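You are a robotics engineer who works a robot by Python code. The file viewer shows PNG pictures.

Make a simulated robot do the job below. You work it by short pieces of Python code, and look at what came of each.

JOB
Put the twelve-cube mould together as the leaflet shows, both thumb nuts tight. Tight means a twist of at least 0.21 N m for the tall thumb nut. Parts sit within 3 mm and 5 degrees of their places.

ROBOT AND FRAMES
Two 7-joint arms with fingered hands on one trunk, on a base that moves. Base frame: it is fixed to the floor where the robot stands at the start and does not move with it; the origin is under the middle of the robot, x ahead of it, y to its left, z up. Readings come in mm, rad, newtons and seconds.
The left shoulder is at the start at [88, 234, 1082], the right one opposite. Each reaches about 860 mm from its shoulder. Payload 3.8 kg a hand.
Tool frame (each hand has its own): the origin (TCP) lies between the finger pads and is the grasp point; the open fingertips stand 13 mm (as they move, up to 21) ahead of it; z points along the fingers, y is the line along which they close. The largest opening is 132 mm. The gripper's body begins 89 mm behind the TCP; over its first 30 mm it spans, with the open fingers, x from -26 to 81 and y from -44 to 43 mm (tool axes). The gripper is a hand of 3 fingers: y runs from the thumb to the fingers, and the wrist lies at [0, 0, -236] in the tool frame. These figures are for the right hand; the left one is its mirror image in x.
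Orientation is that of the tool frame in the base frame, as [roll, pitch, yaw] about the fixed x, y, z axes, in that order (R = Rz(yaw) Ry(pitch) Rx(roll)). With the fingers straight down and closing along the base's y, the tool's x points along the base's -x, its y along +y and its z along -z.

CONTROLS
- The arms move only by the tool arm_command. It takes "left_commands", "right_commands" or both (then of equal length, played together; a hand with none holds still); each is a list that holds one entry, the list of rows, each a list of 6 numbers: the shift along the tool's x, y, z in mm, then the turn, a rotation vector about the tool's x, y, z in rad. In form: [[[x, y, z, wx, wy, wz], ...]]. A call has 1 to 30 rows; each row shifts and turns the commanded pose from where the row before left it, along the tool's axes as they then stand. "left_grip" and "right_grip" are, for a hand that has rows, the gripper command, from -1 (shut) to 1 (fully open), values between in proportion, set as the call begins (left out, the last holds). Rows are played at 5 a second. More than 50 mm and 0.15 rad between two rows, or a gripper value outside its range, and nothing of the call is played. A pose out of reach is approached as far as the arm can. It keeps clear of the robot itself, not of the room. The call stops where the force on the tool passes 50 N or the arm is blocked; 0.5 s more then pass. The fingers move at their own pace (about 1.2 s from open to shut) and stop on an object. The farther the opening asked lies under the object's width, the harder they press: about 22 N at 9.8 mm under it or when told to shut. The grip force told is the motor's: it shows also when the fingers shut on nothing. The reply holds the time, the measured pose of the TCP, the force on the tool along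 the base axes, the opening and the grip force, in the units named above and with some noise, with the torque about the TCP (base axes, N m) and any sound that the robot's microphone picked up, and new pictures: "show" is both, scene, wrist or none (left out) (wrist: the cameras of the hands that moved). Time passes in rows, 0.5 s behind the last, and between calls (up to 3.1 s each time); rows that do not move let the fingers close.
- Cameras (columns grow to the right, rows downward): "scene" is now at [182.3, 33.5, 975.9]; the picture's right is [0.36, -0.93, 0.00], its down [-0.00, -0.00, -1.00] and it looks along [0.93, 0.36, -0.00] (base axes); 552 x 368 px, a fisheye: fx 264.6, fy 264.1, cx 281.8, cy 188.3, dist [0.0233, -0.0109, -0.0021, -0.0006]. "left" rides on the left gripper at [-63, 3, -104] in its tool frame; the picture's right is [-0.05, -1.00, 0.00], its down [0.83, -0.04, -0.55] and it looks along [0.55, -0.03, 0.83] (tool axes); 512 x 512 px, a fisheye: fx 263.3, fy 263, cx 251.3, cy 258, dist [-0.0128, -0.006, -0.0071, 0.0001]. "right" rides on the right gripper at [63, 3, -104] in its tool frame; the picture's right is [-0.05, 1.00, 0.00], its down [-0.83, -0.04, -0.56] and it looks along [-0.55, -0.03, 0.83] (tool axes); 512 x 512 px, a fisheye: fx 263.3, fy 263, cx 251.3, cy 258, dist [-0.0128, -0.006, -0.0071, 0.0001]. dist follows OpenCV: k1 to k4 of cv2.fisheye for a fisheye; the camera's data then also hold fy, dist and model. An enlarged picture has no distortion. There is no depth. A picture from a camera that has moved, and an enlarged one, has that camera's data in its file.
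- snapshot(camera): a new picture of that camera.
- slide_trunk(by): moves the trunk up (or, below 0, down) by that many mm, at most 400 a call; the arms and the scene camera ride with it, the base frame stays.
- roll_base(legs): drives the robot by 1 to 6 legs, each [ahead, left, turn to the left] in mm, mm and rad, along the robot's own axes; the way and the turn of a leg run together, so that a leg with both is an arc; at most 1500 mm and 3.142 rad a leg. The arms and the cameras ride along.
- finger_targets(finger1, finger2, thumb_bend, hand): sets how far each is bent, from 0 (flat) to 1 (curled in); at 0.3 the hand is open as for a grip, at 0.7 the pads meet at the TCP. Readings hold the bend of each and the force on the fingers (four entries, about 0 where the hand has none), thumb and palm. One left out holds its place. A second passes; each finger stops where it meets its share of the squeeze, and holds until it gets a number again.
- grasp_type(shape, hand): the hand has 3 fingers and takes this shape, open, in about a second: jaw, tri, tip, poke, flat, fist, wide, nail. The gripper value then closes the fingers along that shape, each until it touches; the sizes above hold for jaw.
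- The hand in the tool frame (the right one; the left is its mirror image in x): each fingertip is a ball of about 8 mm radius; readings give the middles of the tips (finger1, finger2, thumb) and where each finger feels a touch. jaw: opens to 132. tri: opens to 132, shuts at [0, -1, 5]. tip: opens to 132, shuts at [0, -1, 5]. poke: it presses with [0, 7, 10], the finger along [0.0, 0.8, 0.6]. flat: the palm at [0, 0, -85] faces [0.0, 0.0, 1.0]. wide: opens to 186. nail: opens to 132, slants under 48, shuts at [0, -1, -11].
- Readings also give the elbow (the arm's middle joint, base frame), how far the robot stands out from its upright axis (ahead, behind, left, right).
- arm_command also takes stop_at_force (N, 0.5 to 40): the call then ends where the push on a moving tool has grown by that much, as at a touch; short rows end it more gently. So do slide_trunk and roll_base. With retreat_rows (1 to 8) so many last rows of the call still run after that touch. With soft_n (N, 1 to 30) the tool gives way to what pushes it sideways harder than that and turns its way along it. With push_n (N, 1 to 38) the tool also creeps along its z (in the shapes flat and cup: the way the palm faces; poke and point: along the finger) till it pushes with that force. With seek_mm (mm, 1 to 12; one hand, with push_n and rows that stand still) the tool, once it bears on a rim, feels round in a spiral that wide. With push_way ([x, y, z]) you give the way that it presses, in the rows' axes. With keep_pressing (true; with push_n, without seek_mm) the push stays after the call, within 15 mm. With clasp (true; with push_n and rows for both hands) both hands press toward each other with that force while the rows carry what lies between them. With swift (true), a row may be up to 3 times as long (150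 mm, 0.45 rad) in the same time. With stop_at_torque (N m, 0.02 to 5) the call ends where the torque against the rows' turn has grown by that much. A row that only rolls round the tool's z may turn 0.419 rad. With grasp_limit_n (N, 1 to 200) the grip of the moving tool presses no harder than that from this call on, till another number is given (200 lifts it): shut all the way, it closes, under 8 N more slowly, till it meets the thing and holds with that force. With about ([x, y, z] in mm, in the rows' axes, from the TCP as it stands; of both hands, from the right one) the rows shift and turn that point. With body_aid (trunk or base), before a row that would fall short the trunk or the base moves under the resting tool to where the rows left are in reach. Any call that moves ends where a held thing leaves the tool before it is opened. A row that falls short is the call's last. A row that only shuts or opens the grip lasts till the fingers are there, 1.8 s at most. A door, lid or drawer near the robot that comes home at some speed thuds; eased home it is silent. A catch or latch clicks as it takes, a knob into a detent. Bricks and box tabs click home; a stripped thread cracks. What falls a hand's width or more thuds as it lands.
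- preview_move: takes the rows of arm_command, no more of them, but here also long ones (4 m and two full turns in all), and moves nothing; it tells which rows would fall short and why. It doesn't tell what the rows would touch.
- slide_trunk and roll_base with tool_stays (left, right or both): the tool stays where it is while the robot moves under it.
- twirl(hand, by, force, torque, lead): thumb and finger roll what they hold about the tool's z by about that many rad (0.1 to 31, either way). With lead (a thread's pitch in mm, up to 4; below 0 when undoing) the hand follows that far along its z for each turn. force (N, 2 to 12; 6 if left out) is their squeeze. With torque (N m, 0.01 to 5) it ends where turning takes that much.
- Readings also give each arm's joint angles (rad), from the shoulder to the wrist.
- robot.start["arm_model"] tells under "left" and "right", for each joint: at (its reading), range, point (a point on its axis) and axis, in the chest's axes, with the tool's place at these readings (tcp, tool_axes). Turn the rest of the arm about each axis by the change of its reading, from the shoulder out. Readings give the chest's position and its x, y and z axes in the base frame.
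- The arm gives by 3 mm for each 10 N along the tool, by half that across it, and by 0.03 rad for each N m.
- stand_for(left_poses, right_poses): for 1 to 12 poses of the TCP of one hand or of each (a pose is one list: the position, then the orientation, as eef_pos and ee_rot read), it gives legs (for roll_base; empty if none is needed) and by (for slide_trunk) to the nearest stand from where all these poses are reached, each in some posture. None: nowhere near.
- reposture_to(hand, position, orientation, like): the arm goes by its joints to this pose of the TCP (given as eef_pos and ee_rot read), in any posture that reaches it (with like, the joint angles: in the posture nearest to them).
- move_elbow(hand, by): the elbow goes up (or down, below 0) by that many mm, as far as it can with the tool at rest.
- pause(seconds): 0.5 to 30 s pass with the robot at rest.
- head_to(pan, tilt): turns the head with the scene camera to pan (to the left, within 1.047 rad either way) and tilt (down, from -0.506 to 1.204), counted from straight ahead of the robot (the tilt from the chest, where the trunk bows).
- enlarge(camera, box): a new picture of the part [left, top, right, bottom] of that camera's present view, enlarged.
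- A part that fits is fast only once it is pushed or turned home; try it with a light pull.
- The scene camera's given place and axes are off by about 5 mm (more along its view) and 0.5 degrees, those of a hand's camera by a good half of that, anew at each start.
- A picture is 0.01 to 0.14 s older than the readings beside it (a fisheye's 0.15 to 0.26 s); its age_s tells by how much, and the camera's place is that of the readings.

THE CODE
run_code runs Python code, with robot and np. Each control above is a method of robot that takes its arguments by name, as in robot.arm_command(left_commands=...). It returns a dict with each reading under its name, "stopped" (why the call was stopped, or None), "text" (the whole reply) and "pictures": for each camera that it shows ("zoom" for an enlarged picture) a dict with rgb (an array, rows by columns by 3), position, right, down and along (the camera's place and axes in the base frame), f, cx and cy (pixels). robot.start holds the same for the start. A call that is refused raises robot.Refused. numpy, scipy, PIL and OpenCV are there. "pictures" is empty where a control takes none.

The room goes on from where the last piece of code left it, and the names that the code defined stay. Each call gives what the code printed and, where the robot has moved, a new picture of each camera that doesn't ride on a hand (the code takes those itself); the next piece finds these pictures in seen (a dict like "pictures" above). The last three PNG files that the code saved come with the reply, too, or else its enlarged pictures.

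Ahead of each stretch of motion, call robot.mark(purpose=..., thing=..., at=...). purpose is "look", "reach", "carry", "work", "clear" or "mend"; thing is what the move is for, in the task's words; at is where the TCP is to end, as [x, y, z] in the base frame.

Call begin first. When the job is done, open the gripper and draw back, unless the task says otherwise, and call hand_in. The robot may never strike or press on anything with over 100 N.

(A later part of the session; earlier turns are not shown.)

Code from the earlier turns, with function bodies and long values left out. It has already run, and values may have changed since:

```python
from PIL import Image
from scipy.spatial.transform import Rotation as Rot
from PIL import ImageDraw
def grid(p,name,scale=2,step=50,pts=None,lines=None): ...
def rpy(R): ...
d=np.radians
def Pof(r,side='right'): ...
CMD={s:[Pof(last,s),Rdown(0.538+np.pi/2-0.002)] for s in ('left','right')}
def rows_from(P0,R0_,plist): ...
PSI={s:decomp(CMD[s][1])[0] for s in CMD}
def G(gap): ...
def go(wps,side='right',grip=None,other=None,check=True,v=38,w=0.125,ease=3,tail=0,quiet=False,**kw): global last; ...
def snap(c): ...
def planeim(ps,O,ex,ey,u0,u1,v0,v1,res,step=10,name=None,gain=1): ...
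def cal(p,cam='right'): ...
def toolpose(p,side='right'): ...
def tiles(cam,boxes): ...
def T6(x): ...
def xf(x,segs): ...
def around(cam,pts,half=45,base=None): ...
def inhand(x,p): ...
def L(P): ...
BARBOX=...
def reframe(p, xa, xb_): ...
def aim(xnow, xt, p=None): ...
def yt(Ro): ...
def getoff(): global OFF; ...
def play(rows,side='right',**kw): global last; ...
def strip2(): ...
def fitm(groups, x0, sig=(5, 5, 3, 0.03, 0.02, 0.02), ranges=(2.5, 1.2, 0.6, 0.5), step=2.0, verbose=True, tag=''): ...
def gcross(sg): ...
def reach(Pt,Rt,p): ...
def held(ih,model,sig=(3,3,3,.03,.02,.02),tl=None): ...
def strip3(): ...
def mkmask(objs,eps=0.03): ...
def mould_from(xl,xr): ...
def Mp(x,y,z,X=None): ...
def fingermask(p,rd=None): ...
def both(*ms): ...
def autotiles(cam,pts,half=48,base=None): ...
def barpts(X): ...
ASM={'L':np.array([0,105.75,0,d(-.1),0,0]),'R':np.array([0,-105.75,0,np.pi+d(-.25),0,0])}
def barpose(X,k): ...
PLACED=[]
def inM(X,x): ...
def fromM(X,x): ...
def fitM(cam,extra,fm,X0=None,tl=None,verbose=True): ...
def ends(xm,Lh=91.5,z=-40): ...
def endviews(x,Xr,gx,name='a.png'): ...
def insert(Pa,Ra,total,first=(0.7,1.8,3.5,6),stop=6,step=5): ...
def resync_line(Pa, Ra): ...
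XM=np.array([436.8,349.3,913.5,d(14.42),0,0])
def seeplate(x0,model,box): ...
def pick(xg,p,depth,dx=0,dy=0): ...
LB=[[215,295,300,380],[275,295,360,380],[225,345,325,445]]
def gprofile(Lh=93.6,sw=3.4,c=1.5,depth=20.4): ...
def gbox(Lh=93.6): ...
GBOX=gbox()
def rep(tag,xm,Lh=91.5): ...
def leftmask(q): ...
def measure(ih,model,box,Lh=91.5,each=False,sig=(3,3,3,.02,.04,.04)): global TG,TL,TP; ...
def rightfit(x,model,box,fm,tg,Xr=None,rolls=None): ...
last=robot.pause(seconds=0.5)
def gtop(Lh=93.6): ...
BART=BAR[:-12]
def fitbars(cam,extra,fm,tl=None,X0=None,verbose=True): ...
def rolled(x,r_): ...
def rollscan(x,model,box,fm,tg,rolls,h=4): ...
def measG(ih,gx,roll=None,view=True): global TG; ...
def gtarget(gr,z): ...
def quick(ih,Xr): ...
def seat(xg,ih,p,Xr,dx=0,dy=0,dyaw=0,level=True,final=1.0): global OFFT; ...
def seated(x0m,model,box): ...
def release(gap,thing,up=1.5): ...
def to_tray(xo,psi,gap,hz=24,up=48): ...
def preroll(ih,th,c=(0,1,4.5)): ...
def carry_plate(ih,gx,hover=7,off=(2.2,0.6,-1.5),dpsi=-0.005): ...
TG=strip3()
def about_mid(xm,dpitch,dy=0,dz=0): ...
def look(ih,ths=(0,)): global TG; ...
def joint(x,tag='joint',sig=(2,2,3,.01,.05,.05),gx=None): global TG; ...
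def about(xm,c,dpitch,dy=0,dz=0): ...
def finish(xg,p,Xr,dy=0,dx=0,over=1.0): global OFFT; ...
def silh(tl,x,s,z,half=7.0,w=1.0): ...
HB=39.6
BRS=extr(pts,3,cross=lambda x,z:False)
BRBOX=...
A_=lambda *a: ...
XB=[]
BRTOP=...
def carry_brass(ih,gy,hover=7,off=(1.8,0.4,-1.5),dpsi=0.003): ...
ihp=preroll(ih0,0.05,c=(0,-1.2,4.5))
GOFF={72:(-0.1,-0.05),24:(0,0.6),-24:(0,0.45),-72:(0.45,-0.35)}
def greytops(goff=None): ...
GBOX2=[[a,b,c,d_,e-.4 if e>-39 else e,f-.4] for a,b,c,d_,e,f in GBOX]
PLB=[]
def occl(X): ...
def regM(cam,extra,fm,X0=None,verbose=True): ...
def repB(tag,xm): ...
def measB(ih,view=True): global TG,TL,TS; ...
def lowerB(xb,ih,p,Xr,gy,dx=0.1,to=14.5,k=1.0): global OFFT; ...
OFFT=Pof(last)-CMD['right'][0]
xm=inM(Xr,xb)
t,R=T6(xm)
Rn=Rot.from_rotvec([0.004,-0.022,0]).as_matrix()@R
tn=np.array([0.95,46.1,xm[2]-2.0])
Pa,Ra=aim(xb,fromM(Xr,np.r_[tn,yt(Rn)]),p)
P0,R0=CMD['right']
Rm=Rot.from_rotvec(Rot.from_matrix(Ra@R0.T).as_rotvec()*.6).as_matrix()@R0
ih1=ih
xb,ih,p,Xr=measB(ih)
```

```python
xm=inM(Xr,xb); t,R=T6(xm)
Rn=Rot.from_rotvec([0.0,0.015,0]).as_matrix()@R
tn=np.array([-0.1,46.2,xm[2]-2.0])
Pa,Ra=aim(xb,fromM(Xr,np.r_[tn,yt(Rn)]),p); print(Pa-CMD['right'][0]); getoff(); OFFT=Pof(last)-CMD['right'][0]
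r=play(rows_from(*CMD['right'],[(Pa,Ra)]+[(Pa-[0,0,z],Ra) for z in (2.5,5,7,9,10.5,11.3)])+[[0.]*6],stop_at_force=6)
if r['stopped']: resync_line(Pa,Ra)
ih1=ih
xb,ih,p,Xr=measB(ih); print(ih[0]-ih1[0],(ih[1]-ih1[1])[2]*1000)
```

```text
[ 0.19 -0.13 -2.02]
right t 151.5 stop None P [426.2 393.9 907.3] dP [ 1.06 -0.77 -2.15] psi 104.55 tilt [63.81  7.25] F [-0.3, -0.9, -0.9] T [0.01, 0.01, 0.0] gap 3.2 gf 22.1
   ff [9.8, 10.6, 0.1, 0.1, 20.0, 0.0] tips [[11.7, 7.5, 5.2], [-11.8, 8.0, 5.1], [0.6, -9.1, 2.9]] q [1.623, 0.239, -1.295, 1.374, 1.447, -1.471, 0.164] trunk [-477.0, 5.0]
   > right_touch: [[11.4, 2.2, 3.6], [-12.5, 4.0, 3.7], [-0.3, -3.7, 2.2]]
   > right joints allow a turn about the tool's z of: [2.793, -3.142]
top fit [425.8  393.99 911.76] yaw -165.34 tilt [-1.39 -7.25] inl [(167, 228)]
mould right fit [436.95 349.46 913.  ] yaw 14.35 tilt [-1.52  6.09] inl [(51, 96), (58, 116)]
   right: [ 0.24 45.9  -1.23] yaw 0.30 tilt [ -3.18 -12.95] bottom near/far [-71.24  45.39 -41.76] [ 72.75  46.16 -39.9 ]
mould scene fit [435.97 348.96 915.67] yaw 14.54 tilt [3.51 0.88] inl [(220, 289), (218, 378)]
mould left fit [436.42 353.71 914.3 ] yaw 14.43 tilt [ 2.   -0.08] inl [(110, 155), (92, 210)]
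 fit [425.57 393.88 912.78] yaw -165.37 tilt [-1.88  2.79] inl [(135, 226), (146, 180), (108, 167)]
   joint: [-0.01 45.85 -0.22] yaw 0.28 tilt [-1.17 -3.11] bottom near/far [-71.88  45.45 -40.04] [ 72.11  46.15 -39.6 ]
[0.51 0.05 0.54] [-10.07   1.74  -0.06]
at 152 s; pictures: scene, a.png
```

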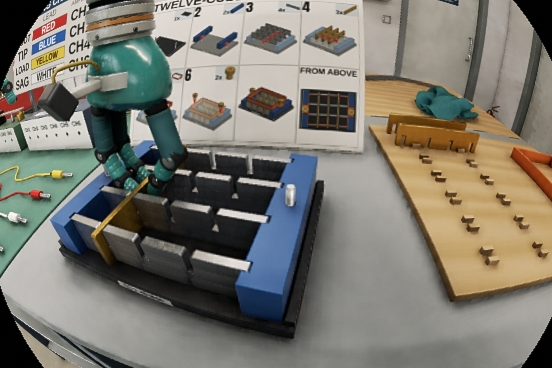

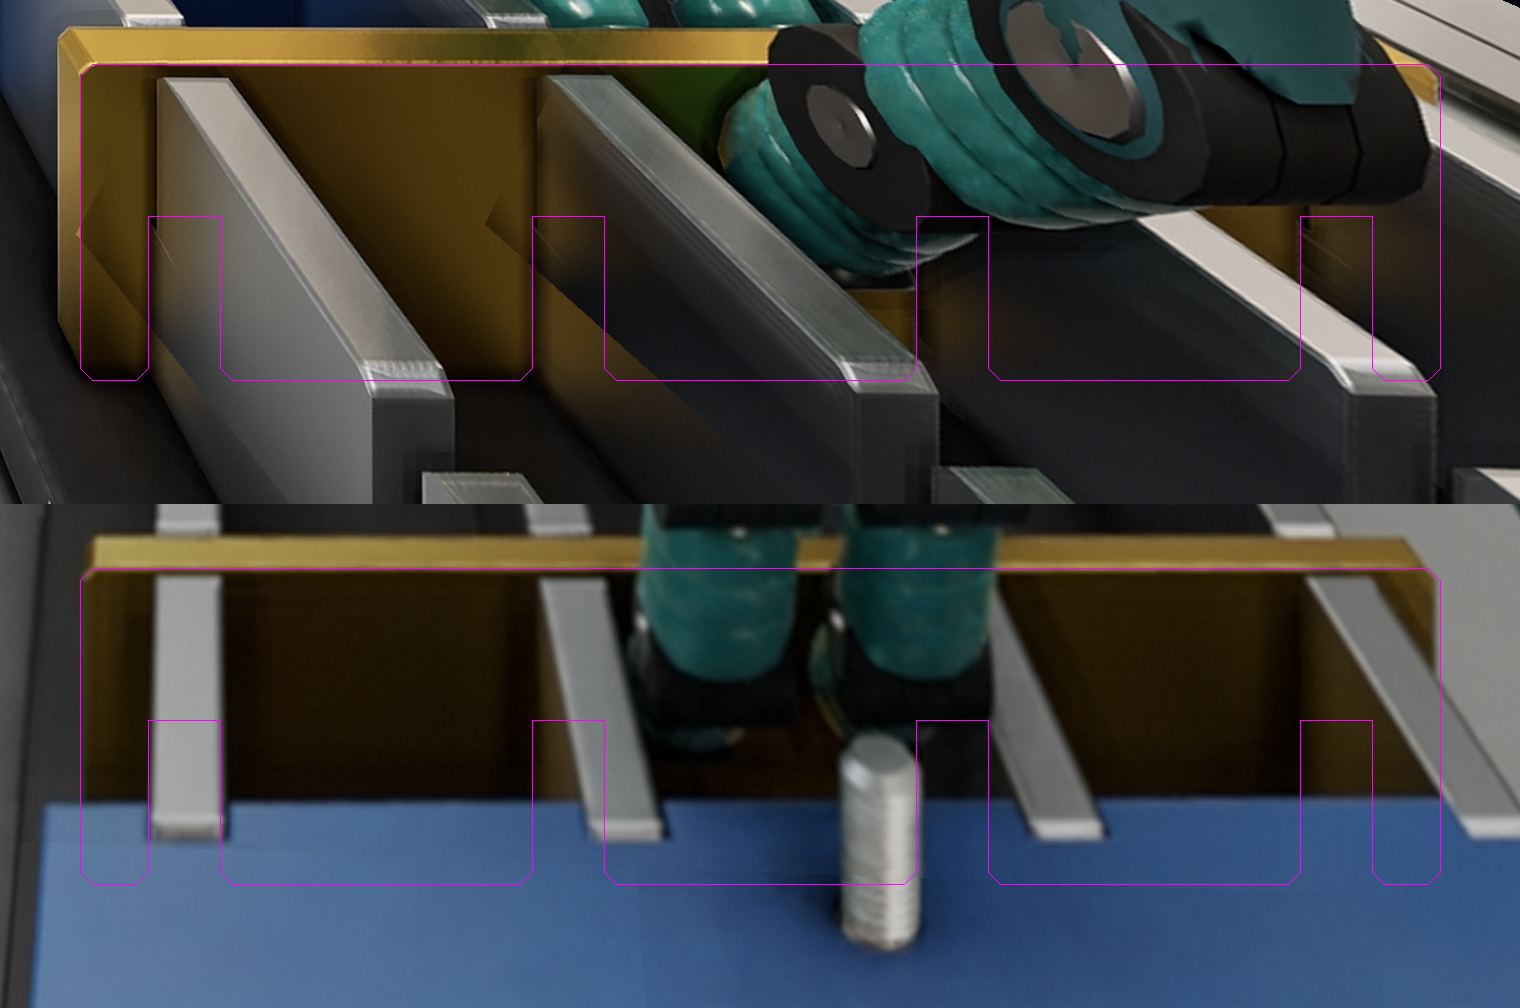

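```python
PLB.append(np.array([0,45.8,-.4,d(180),0,0]))
def to_tray2(xo,psi,gap,hz=25,up=30):
    P0=CMD['right'][0]; ps=PSI['right']; T=np.array(xo[:3])+[0,0,hz]
    mid1=Mp(75,-120,52); mid2=(mid1*.22+T*.78); mid2[2]=958
    return go([(P0+[0,0,up],ps,None,18),(P0*.85+mid1*.15+[0,0,up+8],ps-.08,None,28),(mid1,ps+(psi-ps)*.42,(0,0)),(mid2,psi-(psi-ps)*.1),(T,psi,None,22)],v=40,ease=2.5,grip=G(gap),tail=1)
release(16,'first brass plate',up=0.8)
xb0=XB[1].copy(); xb0[4:]=0
robot.mark(purpose='reach',thing='second brass plate',at=L(xb0[:3]-[0,0,2]))
r=to_tray2(np.r_[xb0[:3]-[1.7,-.4,-2.8]],xb0[3]-d(90.2),19)
xb,p=seeplate(xb0,BRTOP,BRBOX)
grid(cal(p),'a.png',lines=xf(xb,BRTOP))
```

```text
right t 153.2 stop None P [426.3 394.  907.5] dP [ 1.16 -0.67 -2.75] psi 104.55 tilt [63.81  7.25] F [-0.9, -0.1, 0.0] T [0.0, 0.01, 0.01] gap 16.3 gf 0.1
   ff [0.0, 0.8, 0.0, 0.1, 0.0, 0.0] tips [[11.8, 16.0, 5.0], [-12.1, 20.1, 6.6], [-0.6, -16.6, 3.6]] q [1.625, 0.239, -1.293, 1.372, 1.447, -1.473, 0.162] trunk [-477.0, 5.0]
   > right_touch: [-, [-19.9, 22.6, 1.8], -]
   > right joints allow a turn about the tool's z of: [2.793, -3.142]
rows 19
right t 157.2 stop None P [769.7 102.1 933. ] dP [ 1.06  0.23 -3.08] psi 24.65 tilt [-4.22  2.01] F [0.3, 0.5, 0.2] T [0.0, 0.02, -0.02] gap 19.5 gf 0.1
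   ff [0.0, 0.0, 0.0, 0.0, 0.1, 0.0] tips [[11.2, 17.7, 5.2], [-11.7, 18.0, 5.4], [0.0, -18.8, 4.4]] q [1.421, 1.011, -1.182, 1.239, 1.555, -1.538, 0.628] trunk [-477.0, 5.0]
   > right joints allow a turn about the tool's z of: [2.269, -3.491]
tray fit [770.7   99.92 908.91] yaw 114.26 tilt [-0.62 -0.28] inl [(196, 228)]
   in hand [-1.77 -1.37 25.4 ]
at 157 s; pictures: scene, a.png
```

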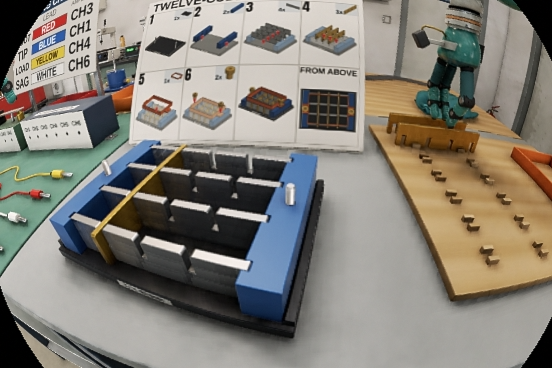

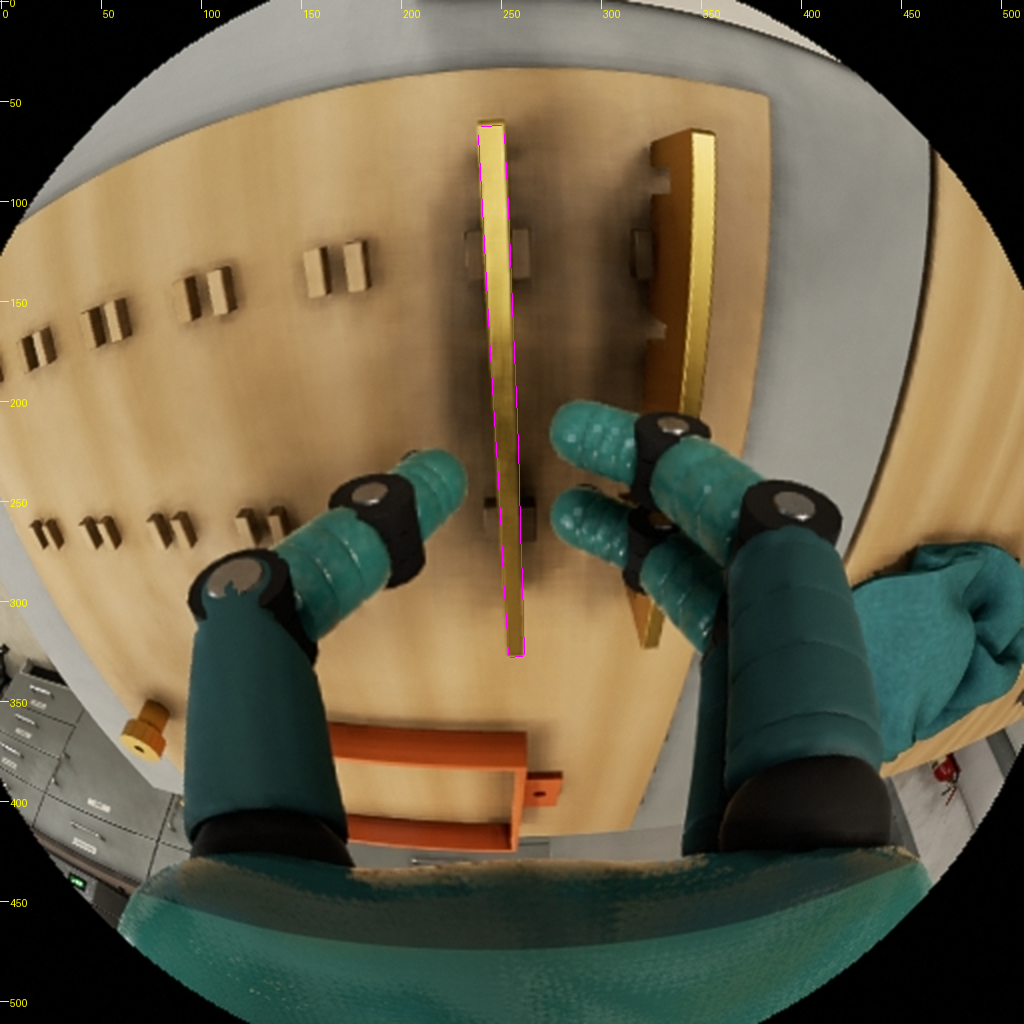

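```python
def endcheck(xb):
    t,R=T6(xb); tr=around('right',[t+R@[s,0,0] for s in (82,-82)],22)
    Image.fromarray(np.hstack([np.array(grid(q,None,scale=1.0,step=0,lines=xf(xb,BRTOP))) for q in tr])).save('a.png')
endcheck(xb); Image.open('a.png').save('b.png')
t,R=T6(xb); x1=xb.copy(); x1[:3]+=R@[1.6,0,-.6]
p=snap('right'); xb_=fitm([(strip3(),BRTOP,fingermask(p))],x1,sig=(3,3,3,.02,.004,.004),ranges=(1.2,.8,.6)); endcheck(xb_)
```

```text
fit [770.13 101.25 910.1 ] yaw 114.23 tilt [-1.41 -0.65] inl [(203, 228)]
at 157 s; pictures: b.png, a.png
```

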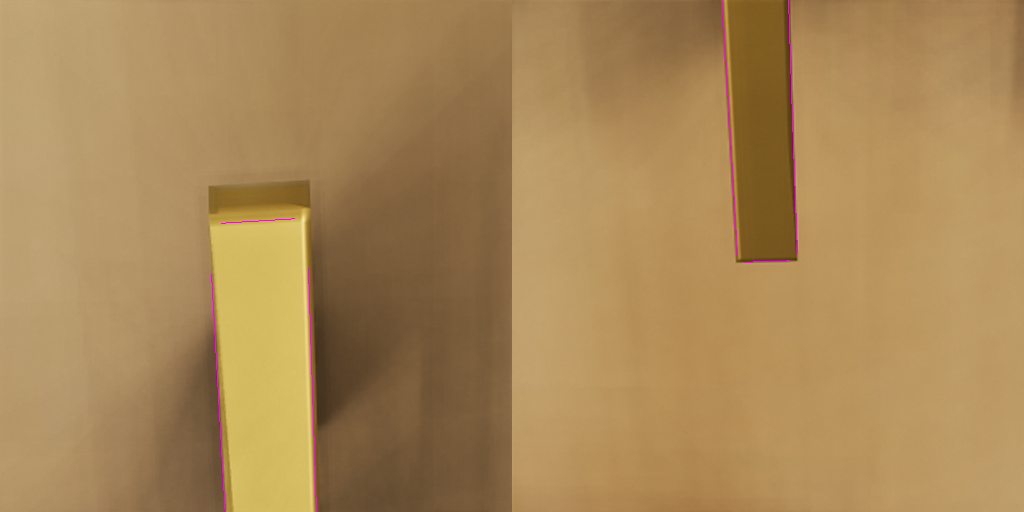

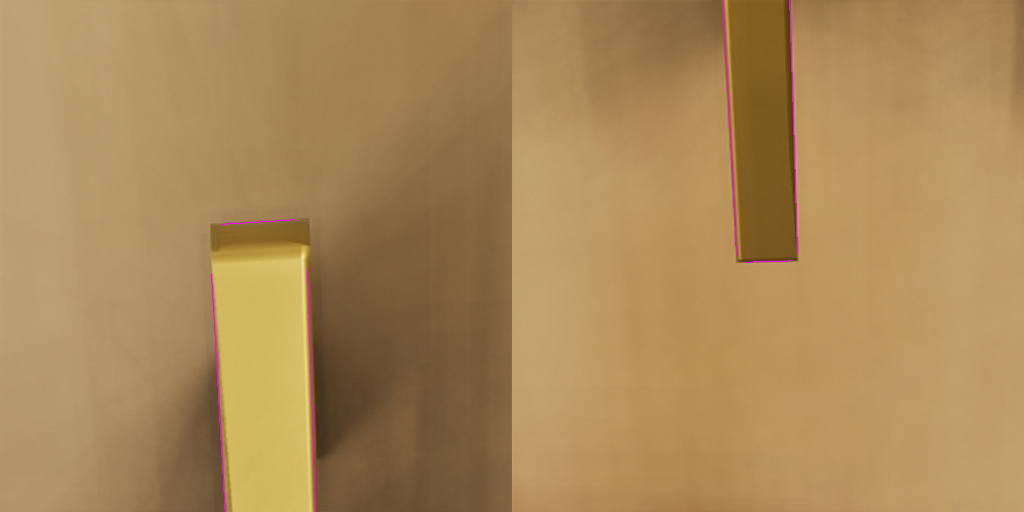

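```python
xb=xb_; print(inhand(xb,p)[0])
pick(xb,p,2.6,dy=0.3)
p=snap('right')
xb1=fitm([(strip3(),BRTOP,fingermask(p))],xb,sig=(2,2,2,.02,.004,.004),ranges=(2,1.2,1,.6),tag='gripped'); ih=inhand(xb1,p); print(ih[0]); endcheck(xb1)
```

```text
[-0.33 -1.34 24.21]
rows 4
right t 158.3 stop None P [769.2 100.9 906.2] dP [ 2.01  0.08 -3.08] psi 24.36 tilt [ 3.72 -3.36] F [-0.2, -0.2, -0.2] T [-0.01, 0.04, -0.05] gap 19.5 gf 0.1
   ff [0.1, 0.1, 0.0, 0.0, 0.0, 0.0] tips [[11.2, 17.7, 5.2], [-11.7, 18.0, 5.4], [0.0, -18.8, 4.4]] q [1.374, 1.002, -1.183, 1.248, 1.531, -1.485, 0.639] trunk [-477.0, 5.0]
   > right joints allow a turn about the tool's z of: [2.269, -3.491]
right t 159.6 stop None P [769.5 100.9 906.3] dP [ 2.31  0.08 -2.98] psi 24.36 tilt [ 3.72 -3.36] F [0.8, 0.0, -0.6] T [0.04, -0.04, 0.01] gap 3.4 gf 22.2
   ff [5.4, 4.8, 0.1, 0.0, 10.2, 0.0] tips [[11.5, 8.4, 5.1], [-12.3, 9.0, 5.5], [-0.1, -9.5, 3.4]] q [1.374, 1.004, -1.183, 1.248, 1.531, -1.485, 0.639] trunk [-477.0, 5.0]
   > right_touch: [[12.2, 3.6, 5.3], [-12.2, 3.6, 5.5], [0.0, -2.9, 4.2]]
   > right joints allow a turn about the tool's z of: [2.269, -3.491]
gripped fit [767.6  100.78 908.16] yaw 114.22 tilt [-1.19 -0.64] inl [(199, 220)]
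[-1.03 -0.98 -1.97]
at 160 s; pictures: scene, a.png
```

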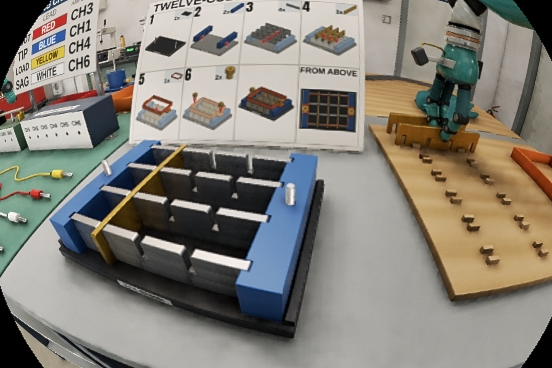

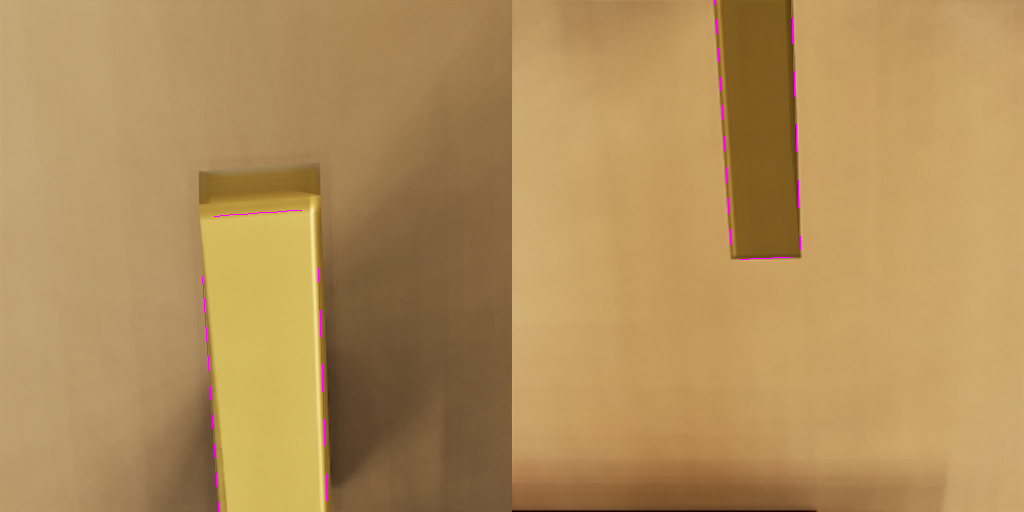

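```python
ih0=(np.array([0.4,-0.9,-3.6]),ih[1]); ihp=preroll(ih0,0.06,c=(0,-0.9,4.5))
robot.mark(purpose='carry',thing='second brass plate',at=L(Mp(0,0,2)))
r=carry_brass(ihp,0,hover=6.5,off=(1.2,0.3,-1.5))
xb,ih,p,Xr=measB(ihp); print(ih[0],ih[1][2])
```

```text
(array([435.82, 349.72, 957.55]), np.float64(1.8223956953659617), array([0.06, 0.02]))
rows 24
right t 164.6 stop None P [437.5 349.9 955.7] dP [ 1.68  0.18 -1.85] psi 104.58 tilt [62.01 18.2 ] F [-0.2, -0.2, -2.1] T [-0.03, -0.02, 0.0] gap 3.4 gf 22.2
   ff [9.7, 10.0, 0.0, 0.0, 19.8, 0.0] tips [[11.5, 8.4, 5.1], [-12.2, 9.7, 3.7], [0.4, -8.9, 3.3]] q [1.637, 0.403, -1.225, 1.59, 1.508, -1.548, 0.22] trunk [-477.0, 5.0]
   > right_touch: [[12.2, 4.0, 4.3], [-11.1, 4.5, 4.0], [0.3, -1.8, 4.2]]
   > right joints allow a turn about the tool's z of: [2.793, -3.142]
top fit [438.91 351.11 958.73] yaw -165.57 tilt [-1.   -0.73] inl [(162, 224)]
mould right fit [437.53 349.39 913.65] yaw 14.26 tilt [0.52 7.96] inl [(131, 204), (139, 232)]
   right: [ 1.42  1.44 45.08] yaw 0.17 tilt [-3.62 -8.05] bottom near/far [-70.26   1.08   4.91] [73.73  1.51  6.06]
mould scene fit [435.92 348.92 915.66] yaw 14.49 tilt [2.7  0.83] inl [(251, 307), (197, 302)]
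mould left fit [436.52 353.42 914.03] yaw 14.46 tilt [ 2.21 -2.91] inl [(41, 63), (90, 124)]
 fit [437.78 350.74 958.99] yaw -165.64 tilt [ 9.33 -5.21] inl [(124, 225), (278, 319), (165, 315)]
   joint: [ 0.23  1.36 45.33] yaw 0.11 tilt [  5.3  -14.94] bottom near/far [-71.17   1.44   4.66] [72.81  1.7   6.82]
[ 0.51  0.75 -4.32] [ 0.01 -0.06 -1.  ]
at 165 s; pictures: scene, a.png
```

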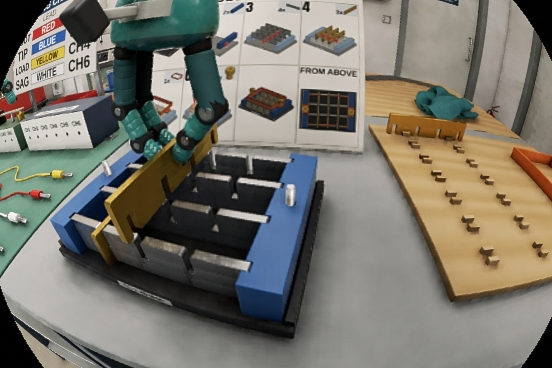

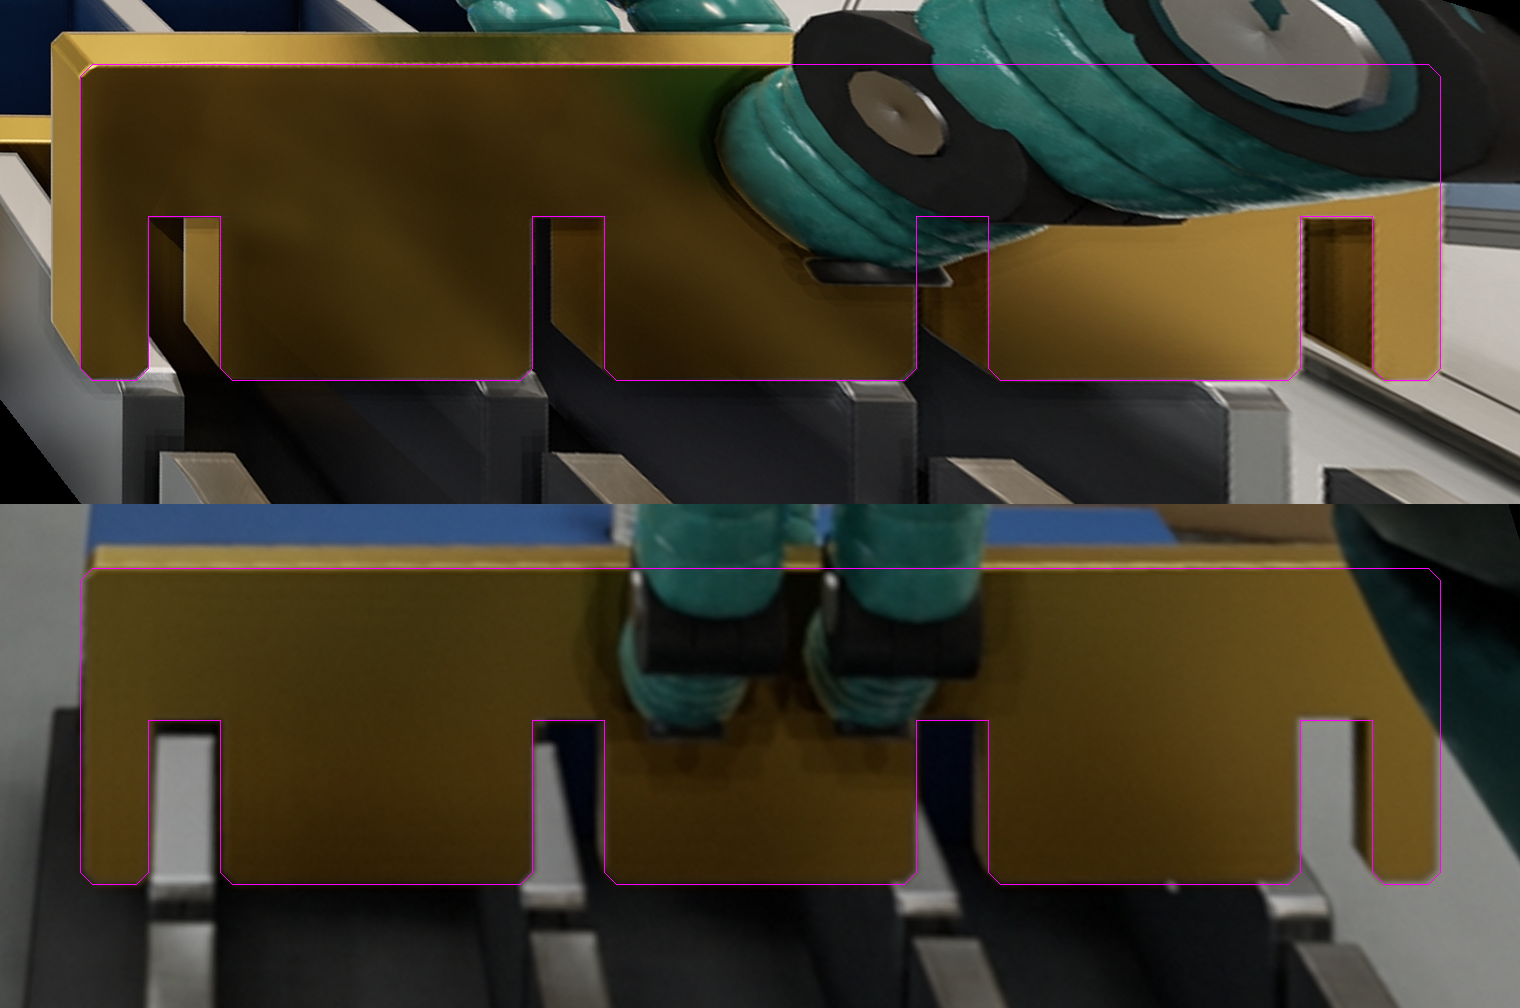

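```python
def stepB(xb,p,Xr,tgt,zs,k=1.0,stop=6,first=2.0,yaw=0.15):
    global OFFT
    xm=inM(Xr,xb); t,R=T6(xm); Rt=T6([0,0,0,d(180+yaw),0,0])[1]
    Rn=Rot.from_rotvec(Rot.from_matrix(Rt@R.T).as_rotvec()*k).as_matrix()@R
    tn=np.r_[xm[:2]+(np.array(tgt)-xm[:2])*k,xm[2]-first]
    Pa,Ra=aim(xb,fromM(Xr,np.r_[tn,yt(Rn)]),p); print('shift',Pa-CMD['right'][0]); getoff(); OFFT=Pof(last)-CMD['right'][0]
    kw={'stop_at_force':stop} if stop else {}
    r=play(rows_from(*CMD['right'],[(Pa,Ra)]+[(Pa-[0,0,tn[2]-z],Ra) for z in zs])+[[0.]*6],**kw)
    if r['stopped']: resync_line(Pa,Ra)
    return r
r=stepB(xb,p,Xr,(0.3,0.05),[41,38.5,35,30,26,24],first=1.5)
ih1=ih; xb,ih,p,Xr=measB(ih); print(ih[0]-ih1[0],(ih[1]-ih1[1])[2]*1000)
```

```text
shift [ 0.32 -1.29 -1.51]
right t 166.4 stop None P [437.6 348.8 934.5] dP [ 1.46  0.36 -1.71] psi 104.55 tilt [52.14 36.28] F [0.3, 0.0, -3.5] T [-0.01, 0.01, -0.01] gap 3.3 gf 21.8
   ff [10.3, 10.2, 0.0, 0.0, 20.4, 0.0] tips [[11.5, 8.4, 5.1], [-12.2, 9.7, 3.7], [0.4, -8.9, 3.3]] q [1.616, 0.398, -1.257, 1.578, 1.503, -1.515, 0.208] trunk [-477.0, 5.0]
   > right_touch: [[12.4, 4.0, 4.7], [-12.0, 3.4, 4.0], [0.8, -2.1, 3.7]]
   > right joints allow a turn about the tool's z of: [2.793, -3.142]
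top fit [438.22 348.18 937.63] yaw -165.36 tilt [ 1.79 10.56] inl [(164, 225)]
mould right fit [437.02 347.49 913.31] yaw 14.25 tilt [5.06 6.63] inl [(98, 156), (128, 181)]
   right: [ 1.2   0.54 24.32] yaw 0.38 tilt [-2.19  4.62] bottom near/far [-70.98  -0.03 -14.95] [ 73.02   0.93 -15.61]
mould scene fit [435.96 348.97 915.55] yaw 14.50 tilt [3.66 0.57] inl [(233, 301), (229, 315)]
mould left fit [436.42 353.49 914.11] yaw 14.39 tilt [ 1.62 -0.13] inl [(115, 153), (76, 160)]
 fit [437.42 347.97 938.27] yaw -165.41 tilt [ 6.91 13.89] inl [(135, 228), (221, 249), (173, 313)]
   joint: [ 0.38  0.53 24.96] yaw 0.34 tilt [3.59 6.58] bottom near/far [-71.88   0.25 -14.17] [ 72.11   1.1  -15.11]
[-0.16 -0.05 -0.58] [-1.64  5.75 -0.32]
at 166 s; pictures: scene, a.png
```

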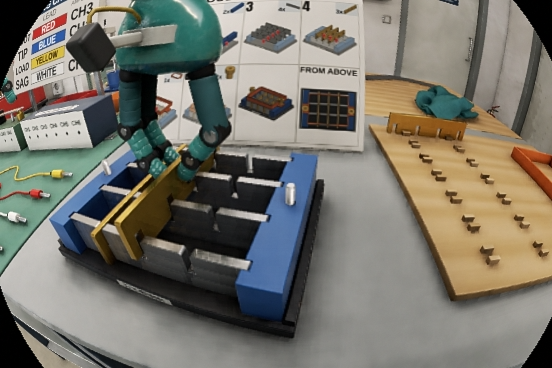

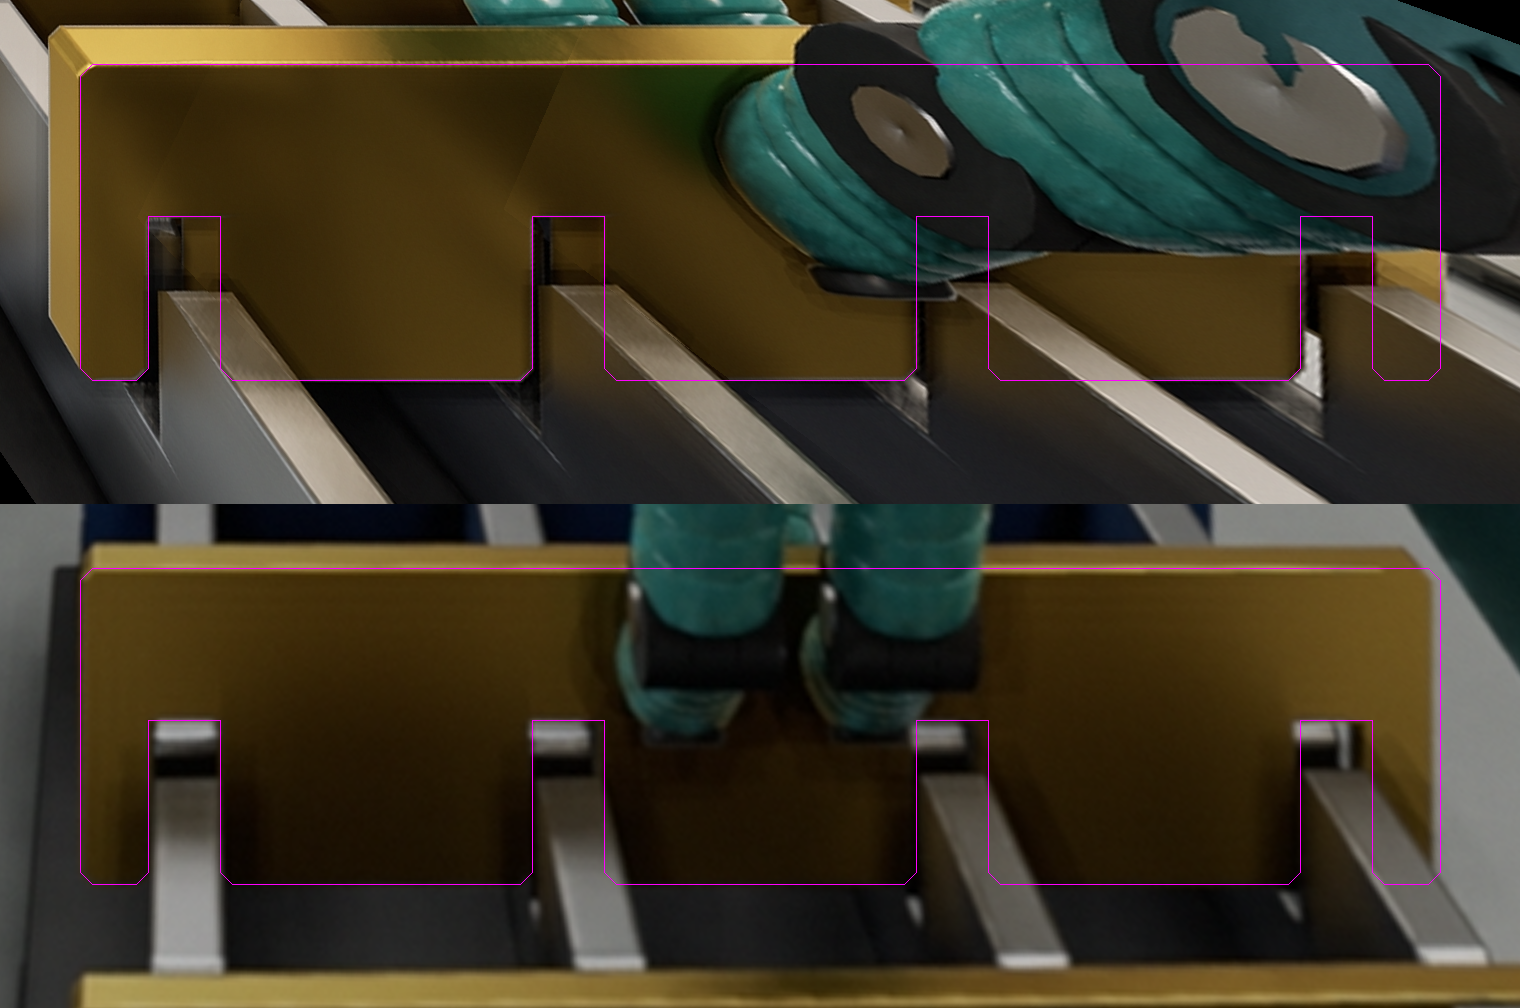

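```python
r=stepB(xb,p,Xr,(0.3,-0.05),[21,19,17,14.5],first=1.5)
ih1=ih; xb,ih,p,Xr=measB(ih); print(ih[0]-ih1[0],(ih[1]-ih1[1])[2]*1000)
```

```text
shift [ 0.09 -0.59 -1.5 ]
right t 167.8 stop None P [438.1 349.  923.7] dP [ 1.87  1.15 -2.05] psi 104.56 tilt [50.75 29.72] F [0.8, 2.7, -1.0] T [0.02, 0.02, 0.0] gap 3.3 gf 22.1
   ff [11.4, 10.1, 0.0, 0.0, 19.6, 0.0] tips [[11.5, 8.4, 5.1], [-12.2, 9.7, 3.7], [0.4, -8.9, 3.3]] q [1.604, 0.393, -1.271, 1.576, 1.484, -1.504, 0.209] trunk [-477.0, 5.0]
   > right_touch: [[11.4, 4.3, 4.1], [-12.3, 4.4, 4.1], [0.1, -1.8, 3.1]]
   > right joints allow a turn about the tool's z of: [2.793, -3.142]
top fit [440.39 348.94 933.27] yaw -165.42 tilt [7.57 7.59] inl [(162, 228)]
mould right fit [438.03 348.34 914.1 ] yaw 14.39 tilt [5.97 7.82] inl [(136, 214), (174, 293)]
   right: [ 2.32  0.15 19.18] yaw 0.18 tilt [ 1.49 -0.61] bottom near/far [-69.66  -0.02 -20.47] [ 74.34   0.44 -20.38]
mould scene fit [436.2  349.06 915.51] yaw 14.51 tilt [3.73 0.95] inl [(236, 298), (240, 313)]
mould left fit [436.39 353.84 914.39] yaw 14.43 tilt [ 2.25 -0.01] inl [(122, 163), (82, 151)]
 fit [438.86 348.84 929.41] yaw -165.26 tilt [-6.78 35.68] inl [(123, 226), (169, 207), (110, 255)]
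   joint: [ 0.83  0.4  15.31] yaw 0.33 tilt [-5.42 30.15] bottom near/far [-72.33  -0.23 -22.1 ] [ 71.61   0.6  -26.45]
[-0.09 -0.03  0.49] [-30.11  -6.4    0.52]
at 168 s; pictures: scene, a.png
```

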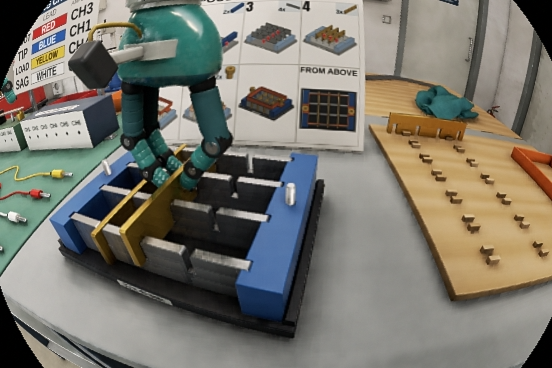

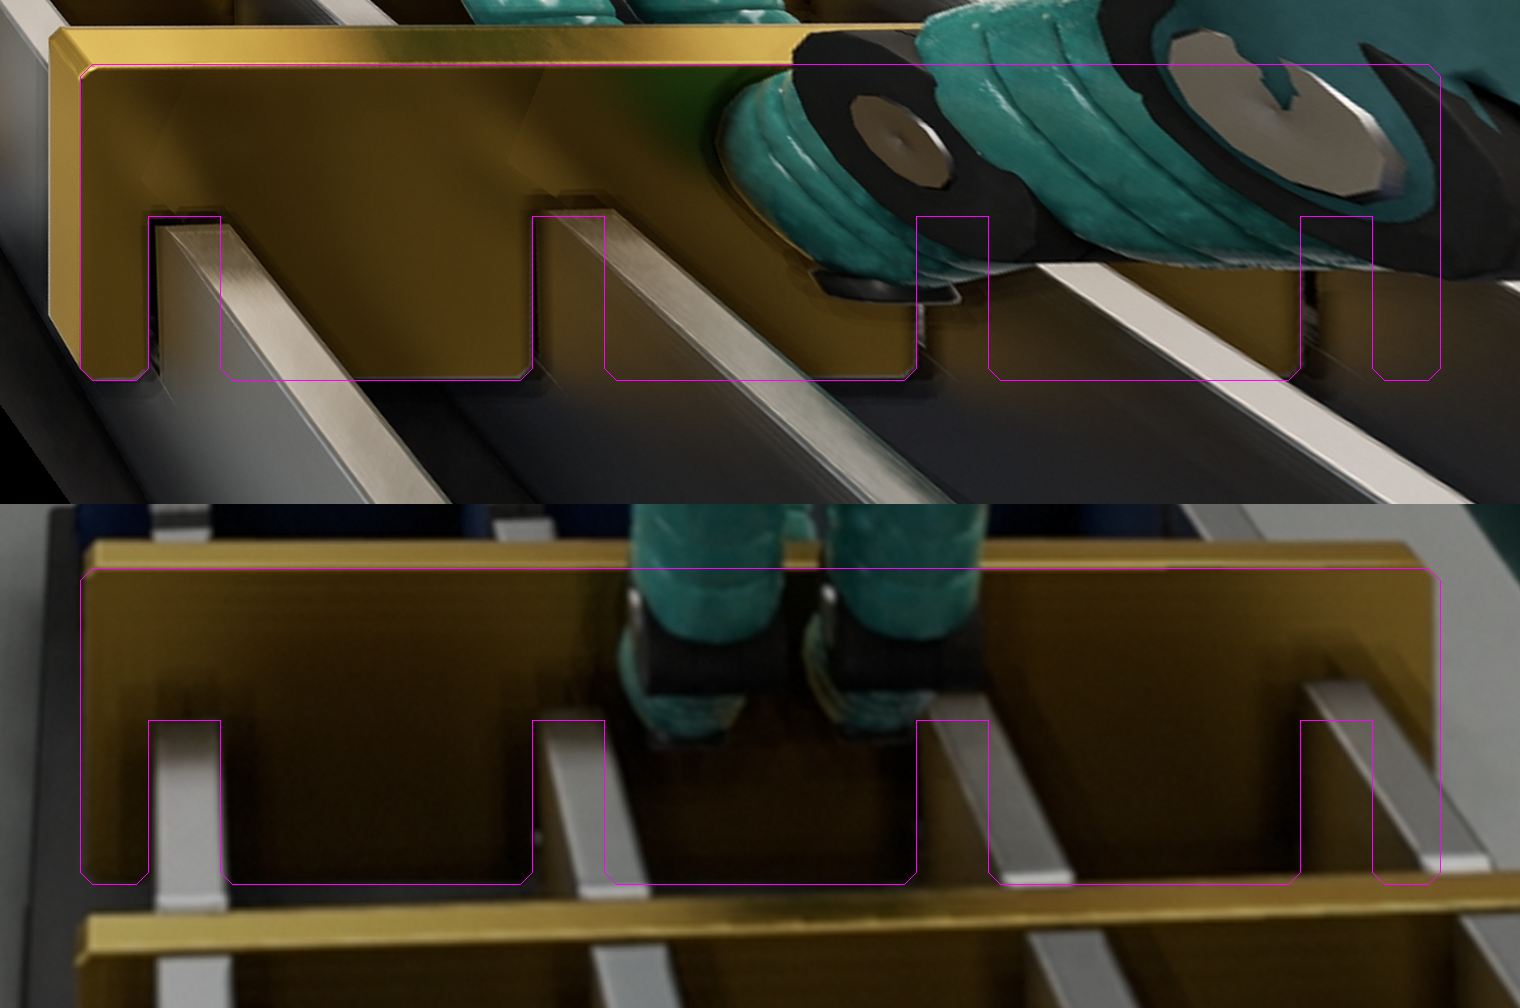

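```python
xm=inM(Xr,xb); t,R=T6(xm)
Rn=Rot.from_rotvec([0.003,-0.022,0]).as_matrix()@R
tn=np.array([0.95,0.6,xm[2]-1.8])
Pa,Ra=aim(xb,fromM(Xr,np.r_[tn,yt(Rn)]),p); print(Pa-CMD['right'][0])
P0,R0=CMD['right']; Rm=Rot.from_rotvec(Rot.from_matrix(Ra@R0.T).as_rotvec()*.6).as_matrix()@R0
play(rows_from(P0,R0,[(P0+(Pa-P0)*[.9,.9,.2],Rm),(Pa,Ra)])+[[0.]*6])
ih1=ih
xb,ih,p,Xr=measB(ih); print(ih[0]-ih1[0],(ih[1]-ih1[1])[2]*1000)
```

```text
[ 0.14  0.27 -1.79]
right t 168.5 stop None P [437.  349.1 921.4] dP [ 0.63  0.98 -2.55] psi 104.54 tilt [63.06 10.15] F [0.3, 0.7, -2.9] T [0.0, -0.03, -0.01] gap 3.3 gf 21.6
   ff [10.7, 10.0, 0.0, 0.0, 20.1, 0.1] tips [[11.5, 8.4, 5.1], [-12.2, 9.7, 3.7], [0.4, -8.9, 3.3]] q [1.602, 0.393, -1.279, 1.597, 1.461, -1.496, 0.23] trunk [-477.0, 5.0]
   > right_touch: [[11.9, 4.3, 4.1], [-12.2, 4.5, 3.9], [-0.2, -1.4, 3.8]]
   > right joints allow a turn about the tool's z of: [2.793, -3.142]
top fit [437.98 350.19 925.48] yaw -165.21 tilt [ 2.4  18.64] inl [(150, 226)]
mould right fit [436.76 349.75 913.55] yaw 14.40 tilt [2.14 6.86] inl [(102, 177), (139, 221)]
   right: [ 1.22  0.16 11.93] yaw 0.39 tilt [ 3.18 11.34] bottom near/far [-71.23  -0.21 -26.85] [ 72.76   0.78 -28.48]
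mould scene fit [435.69 349.09 915.57] yaw 14.52 tilt [3.22 0.74] inl [(230, 291), (249, 315)]
mould left fit [436.28 353.73 914.59] yaw 14.37 tilt [ 1.9  -1.49] inl [(180, 288), (159, 312)]
 fit [436.89 350.01 925.59] yaw -165.37 tilt [7.4  2.77] inl [(100, 227), (145, 198), (71, 193)]
   joint: [ 0.11  0.26 12.04] yaw 0.24 tilt [ 4.08 -5.27] bottom near/far [-71.68   0.12 -27.94] [ 72.32   0.72 -27.18]
[-0.33  0.16 -0.24] [17.46  1.11 -0.28]
at 169 s; pictures: scene, a.png
```

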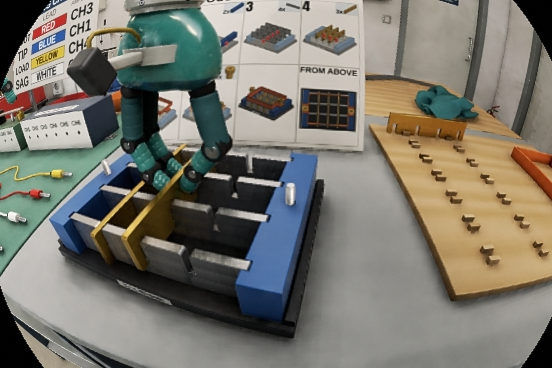

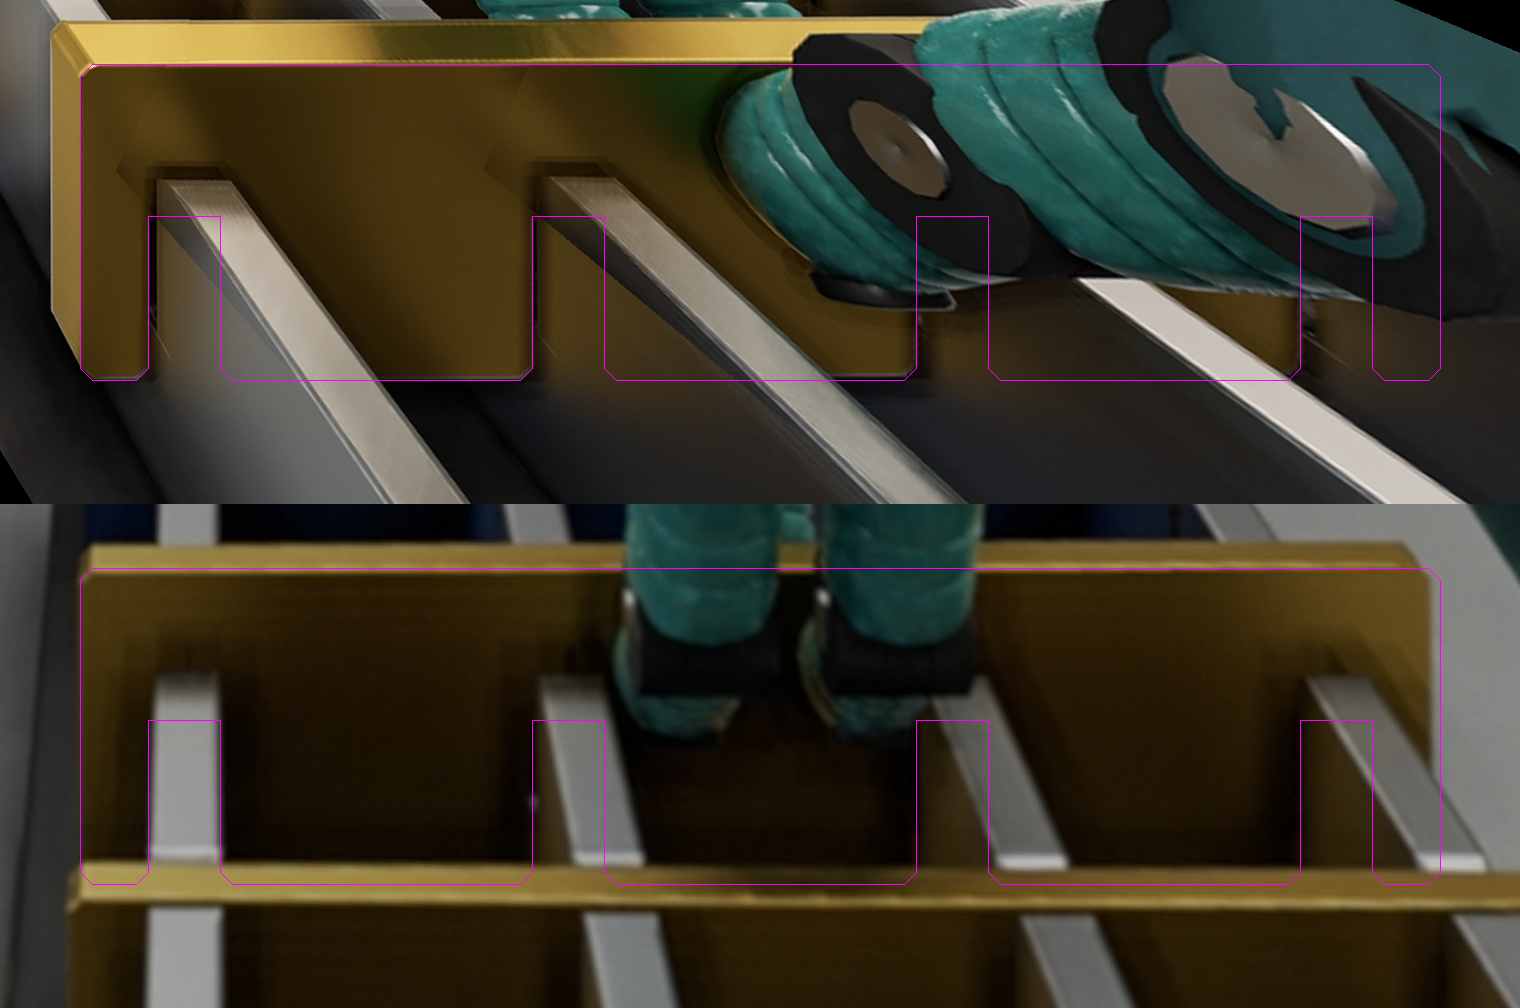

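```python
r=stepB(xb,p,Xr,(0.15,0.25),[7.5,5,3,1,-.5,-1.2],first=2,yaw=0.24,k=0.6)
ih1=ih; xb,ih,p,Xr=measB(ih); print(ih[0]-ih1[0],(ih[1]-ih1[1])[2]*1000)
```

```text
shift [-0.   -0.01 -2.  ]
right t 170.3 stop None P [438.3 348.9 908.7] dP [ 1.93  0.79 -2.02] psi 104.48 tilt [54.36  7.84] F [-0.1, 0.4, -2.2] T [0.01, 0.04, 0.0] gap 2.9 gf 22.4
   ff [10.4, 10.1, 0.0, 0.0, 19.6, 0.1] tips [[11.5, 8.4, 5.1], [-12.2, 9.7, 3.7], [0.4, -8.9, 3.3]] q [1.588, 0.38, -1.295, 1.581, 1.443, -1.489, 0.225] trunk [-477.0, 5.0]
   > right_touch: [[11.7, 4.1, 5.1], [-12.6, 4.1, 4.6], [0.1, -1.9, 4.5]]
   > right joints allow a turn about the tool's z of: [2.793, -3.142]
top fit [438.3  349.34 913.17] yaw -165.36 tilt [ 0.01 -2.59] inl [(161, 227)]
mould right fit [438.25 348.96 914.29] yaw 14.35 tilt [2.27 7.03] inl [(157, 228), (163, 304)]
   right: [ 0.15  0.35 -1.12] yaw 0.30 tilt [-4.57 -8.76] bottom near/far [-71.5   -0.2  -41.35] [ 72.5    0.55 -40.09]
mould scene fit [436.01 348.91 915.6 ] yaw 14.52 tilt [3.92 0.73] inl [(227, 288), (247, 336)]
mould left fit [436.53 352.96 914.02] yaw 14.41 tilt [ 1.54 -2.11] inl [(109, 166), (125, 229)]
 fit [438.46 349.13 913.87] yaw -165.48 tilt [-3.99  4.83] inl [(106, 223), (155, 181), (79, 152)]
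   joint: [ 0.25  0.11 -0.42] yaw 0.18 tilt [-6.61 -0.58] bottom near/far [-71.73  -0.38 -40.06] [ 72.27   0.07 -39.98]
[ 0.4  -0.45  0.68] [-8.17 -2.2   0.19]
at 170 s; pictures: scene, a.png
```

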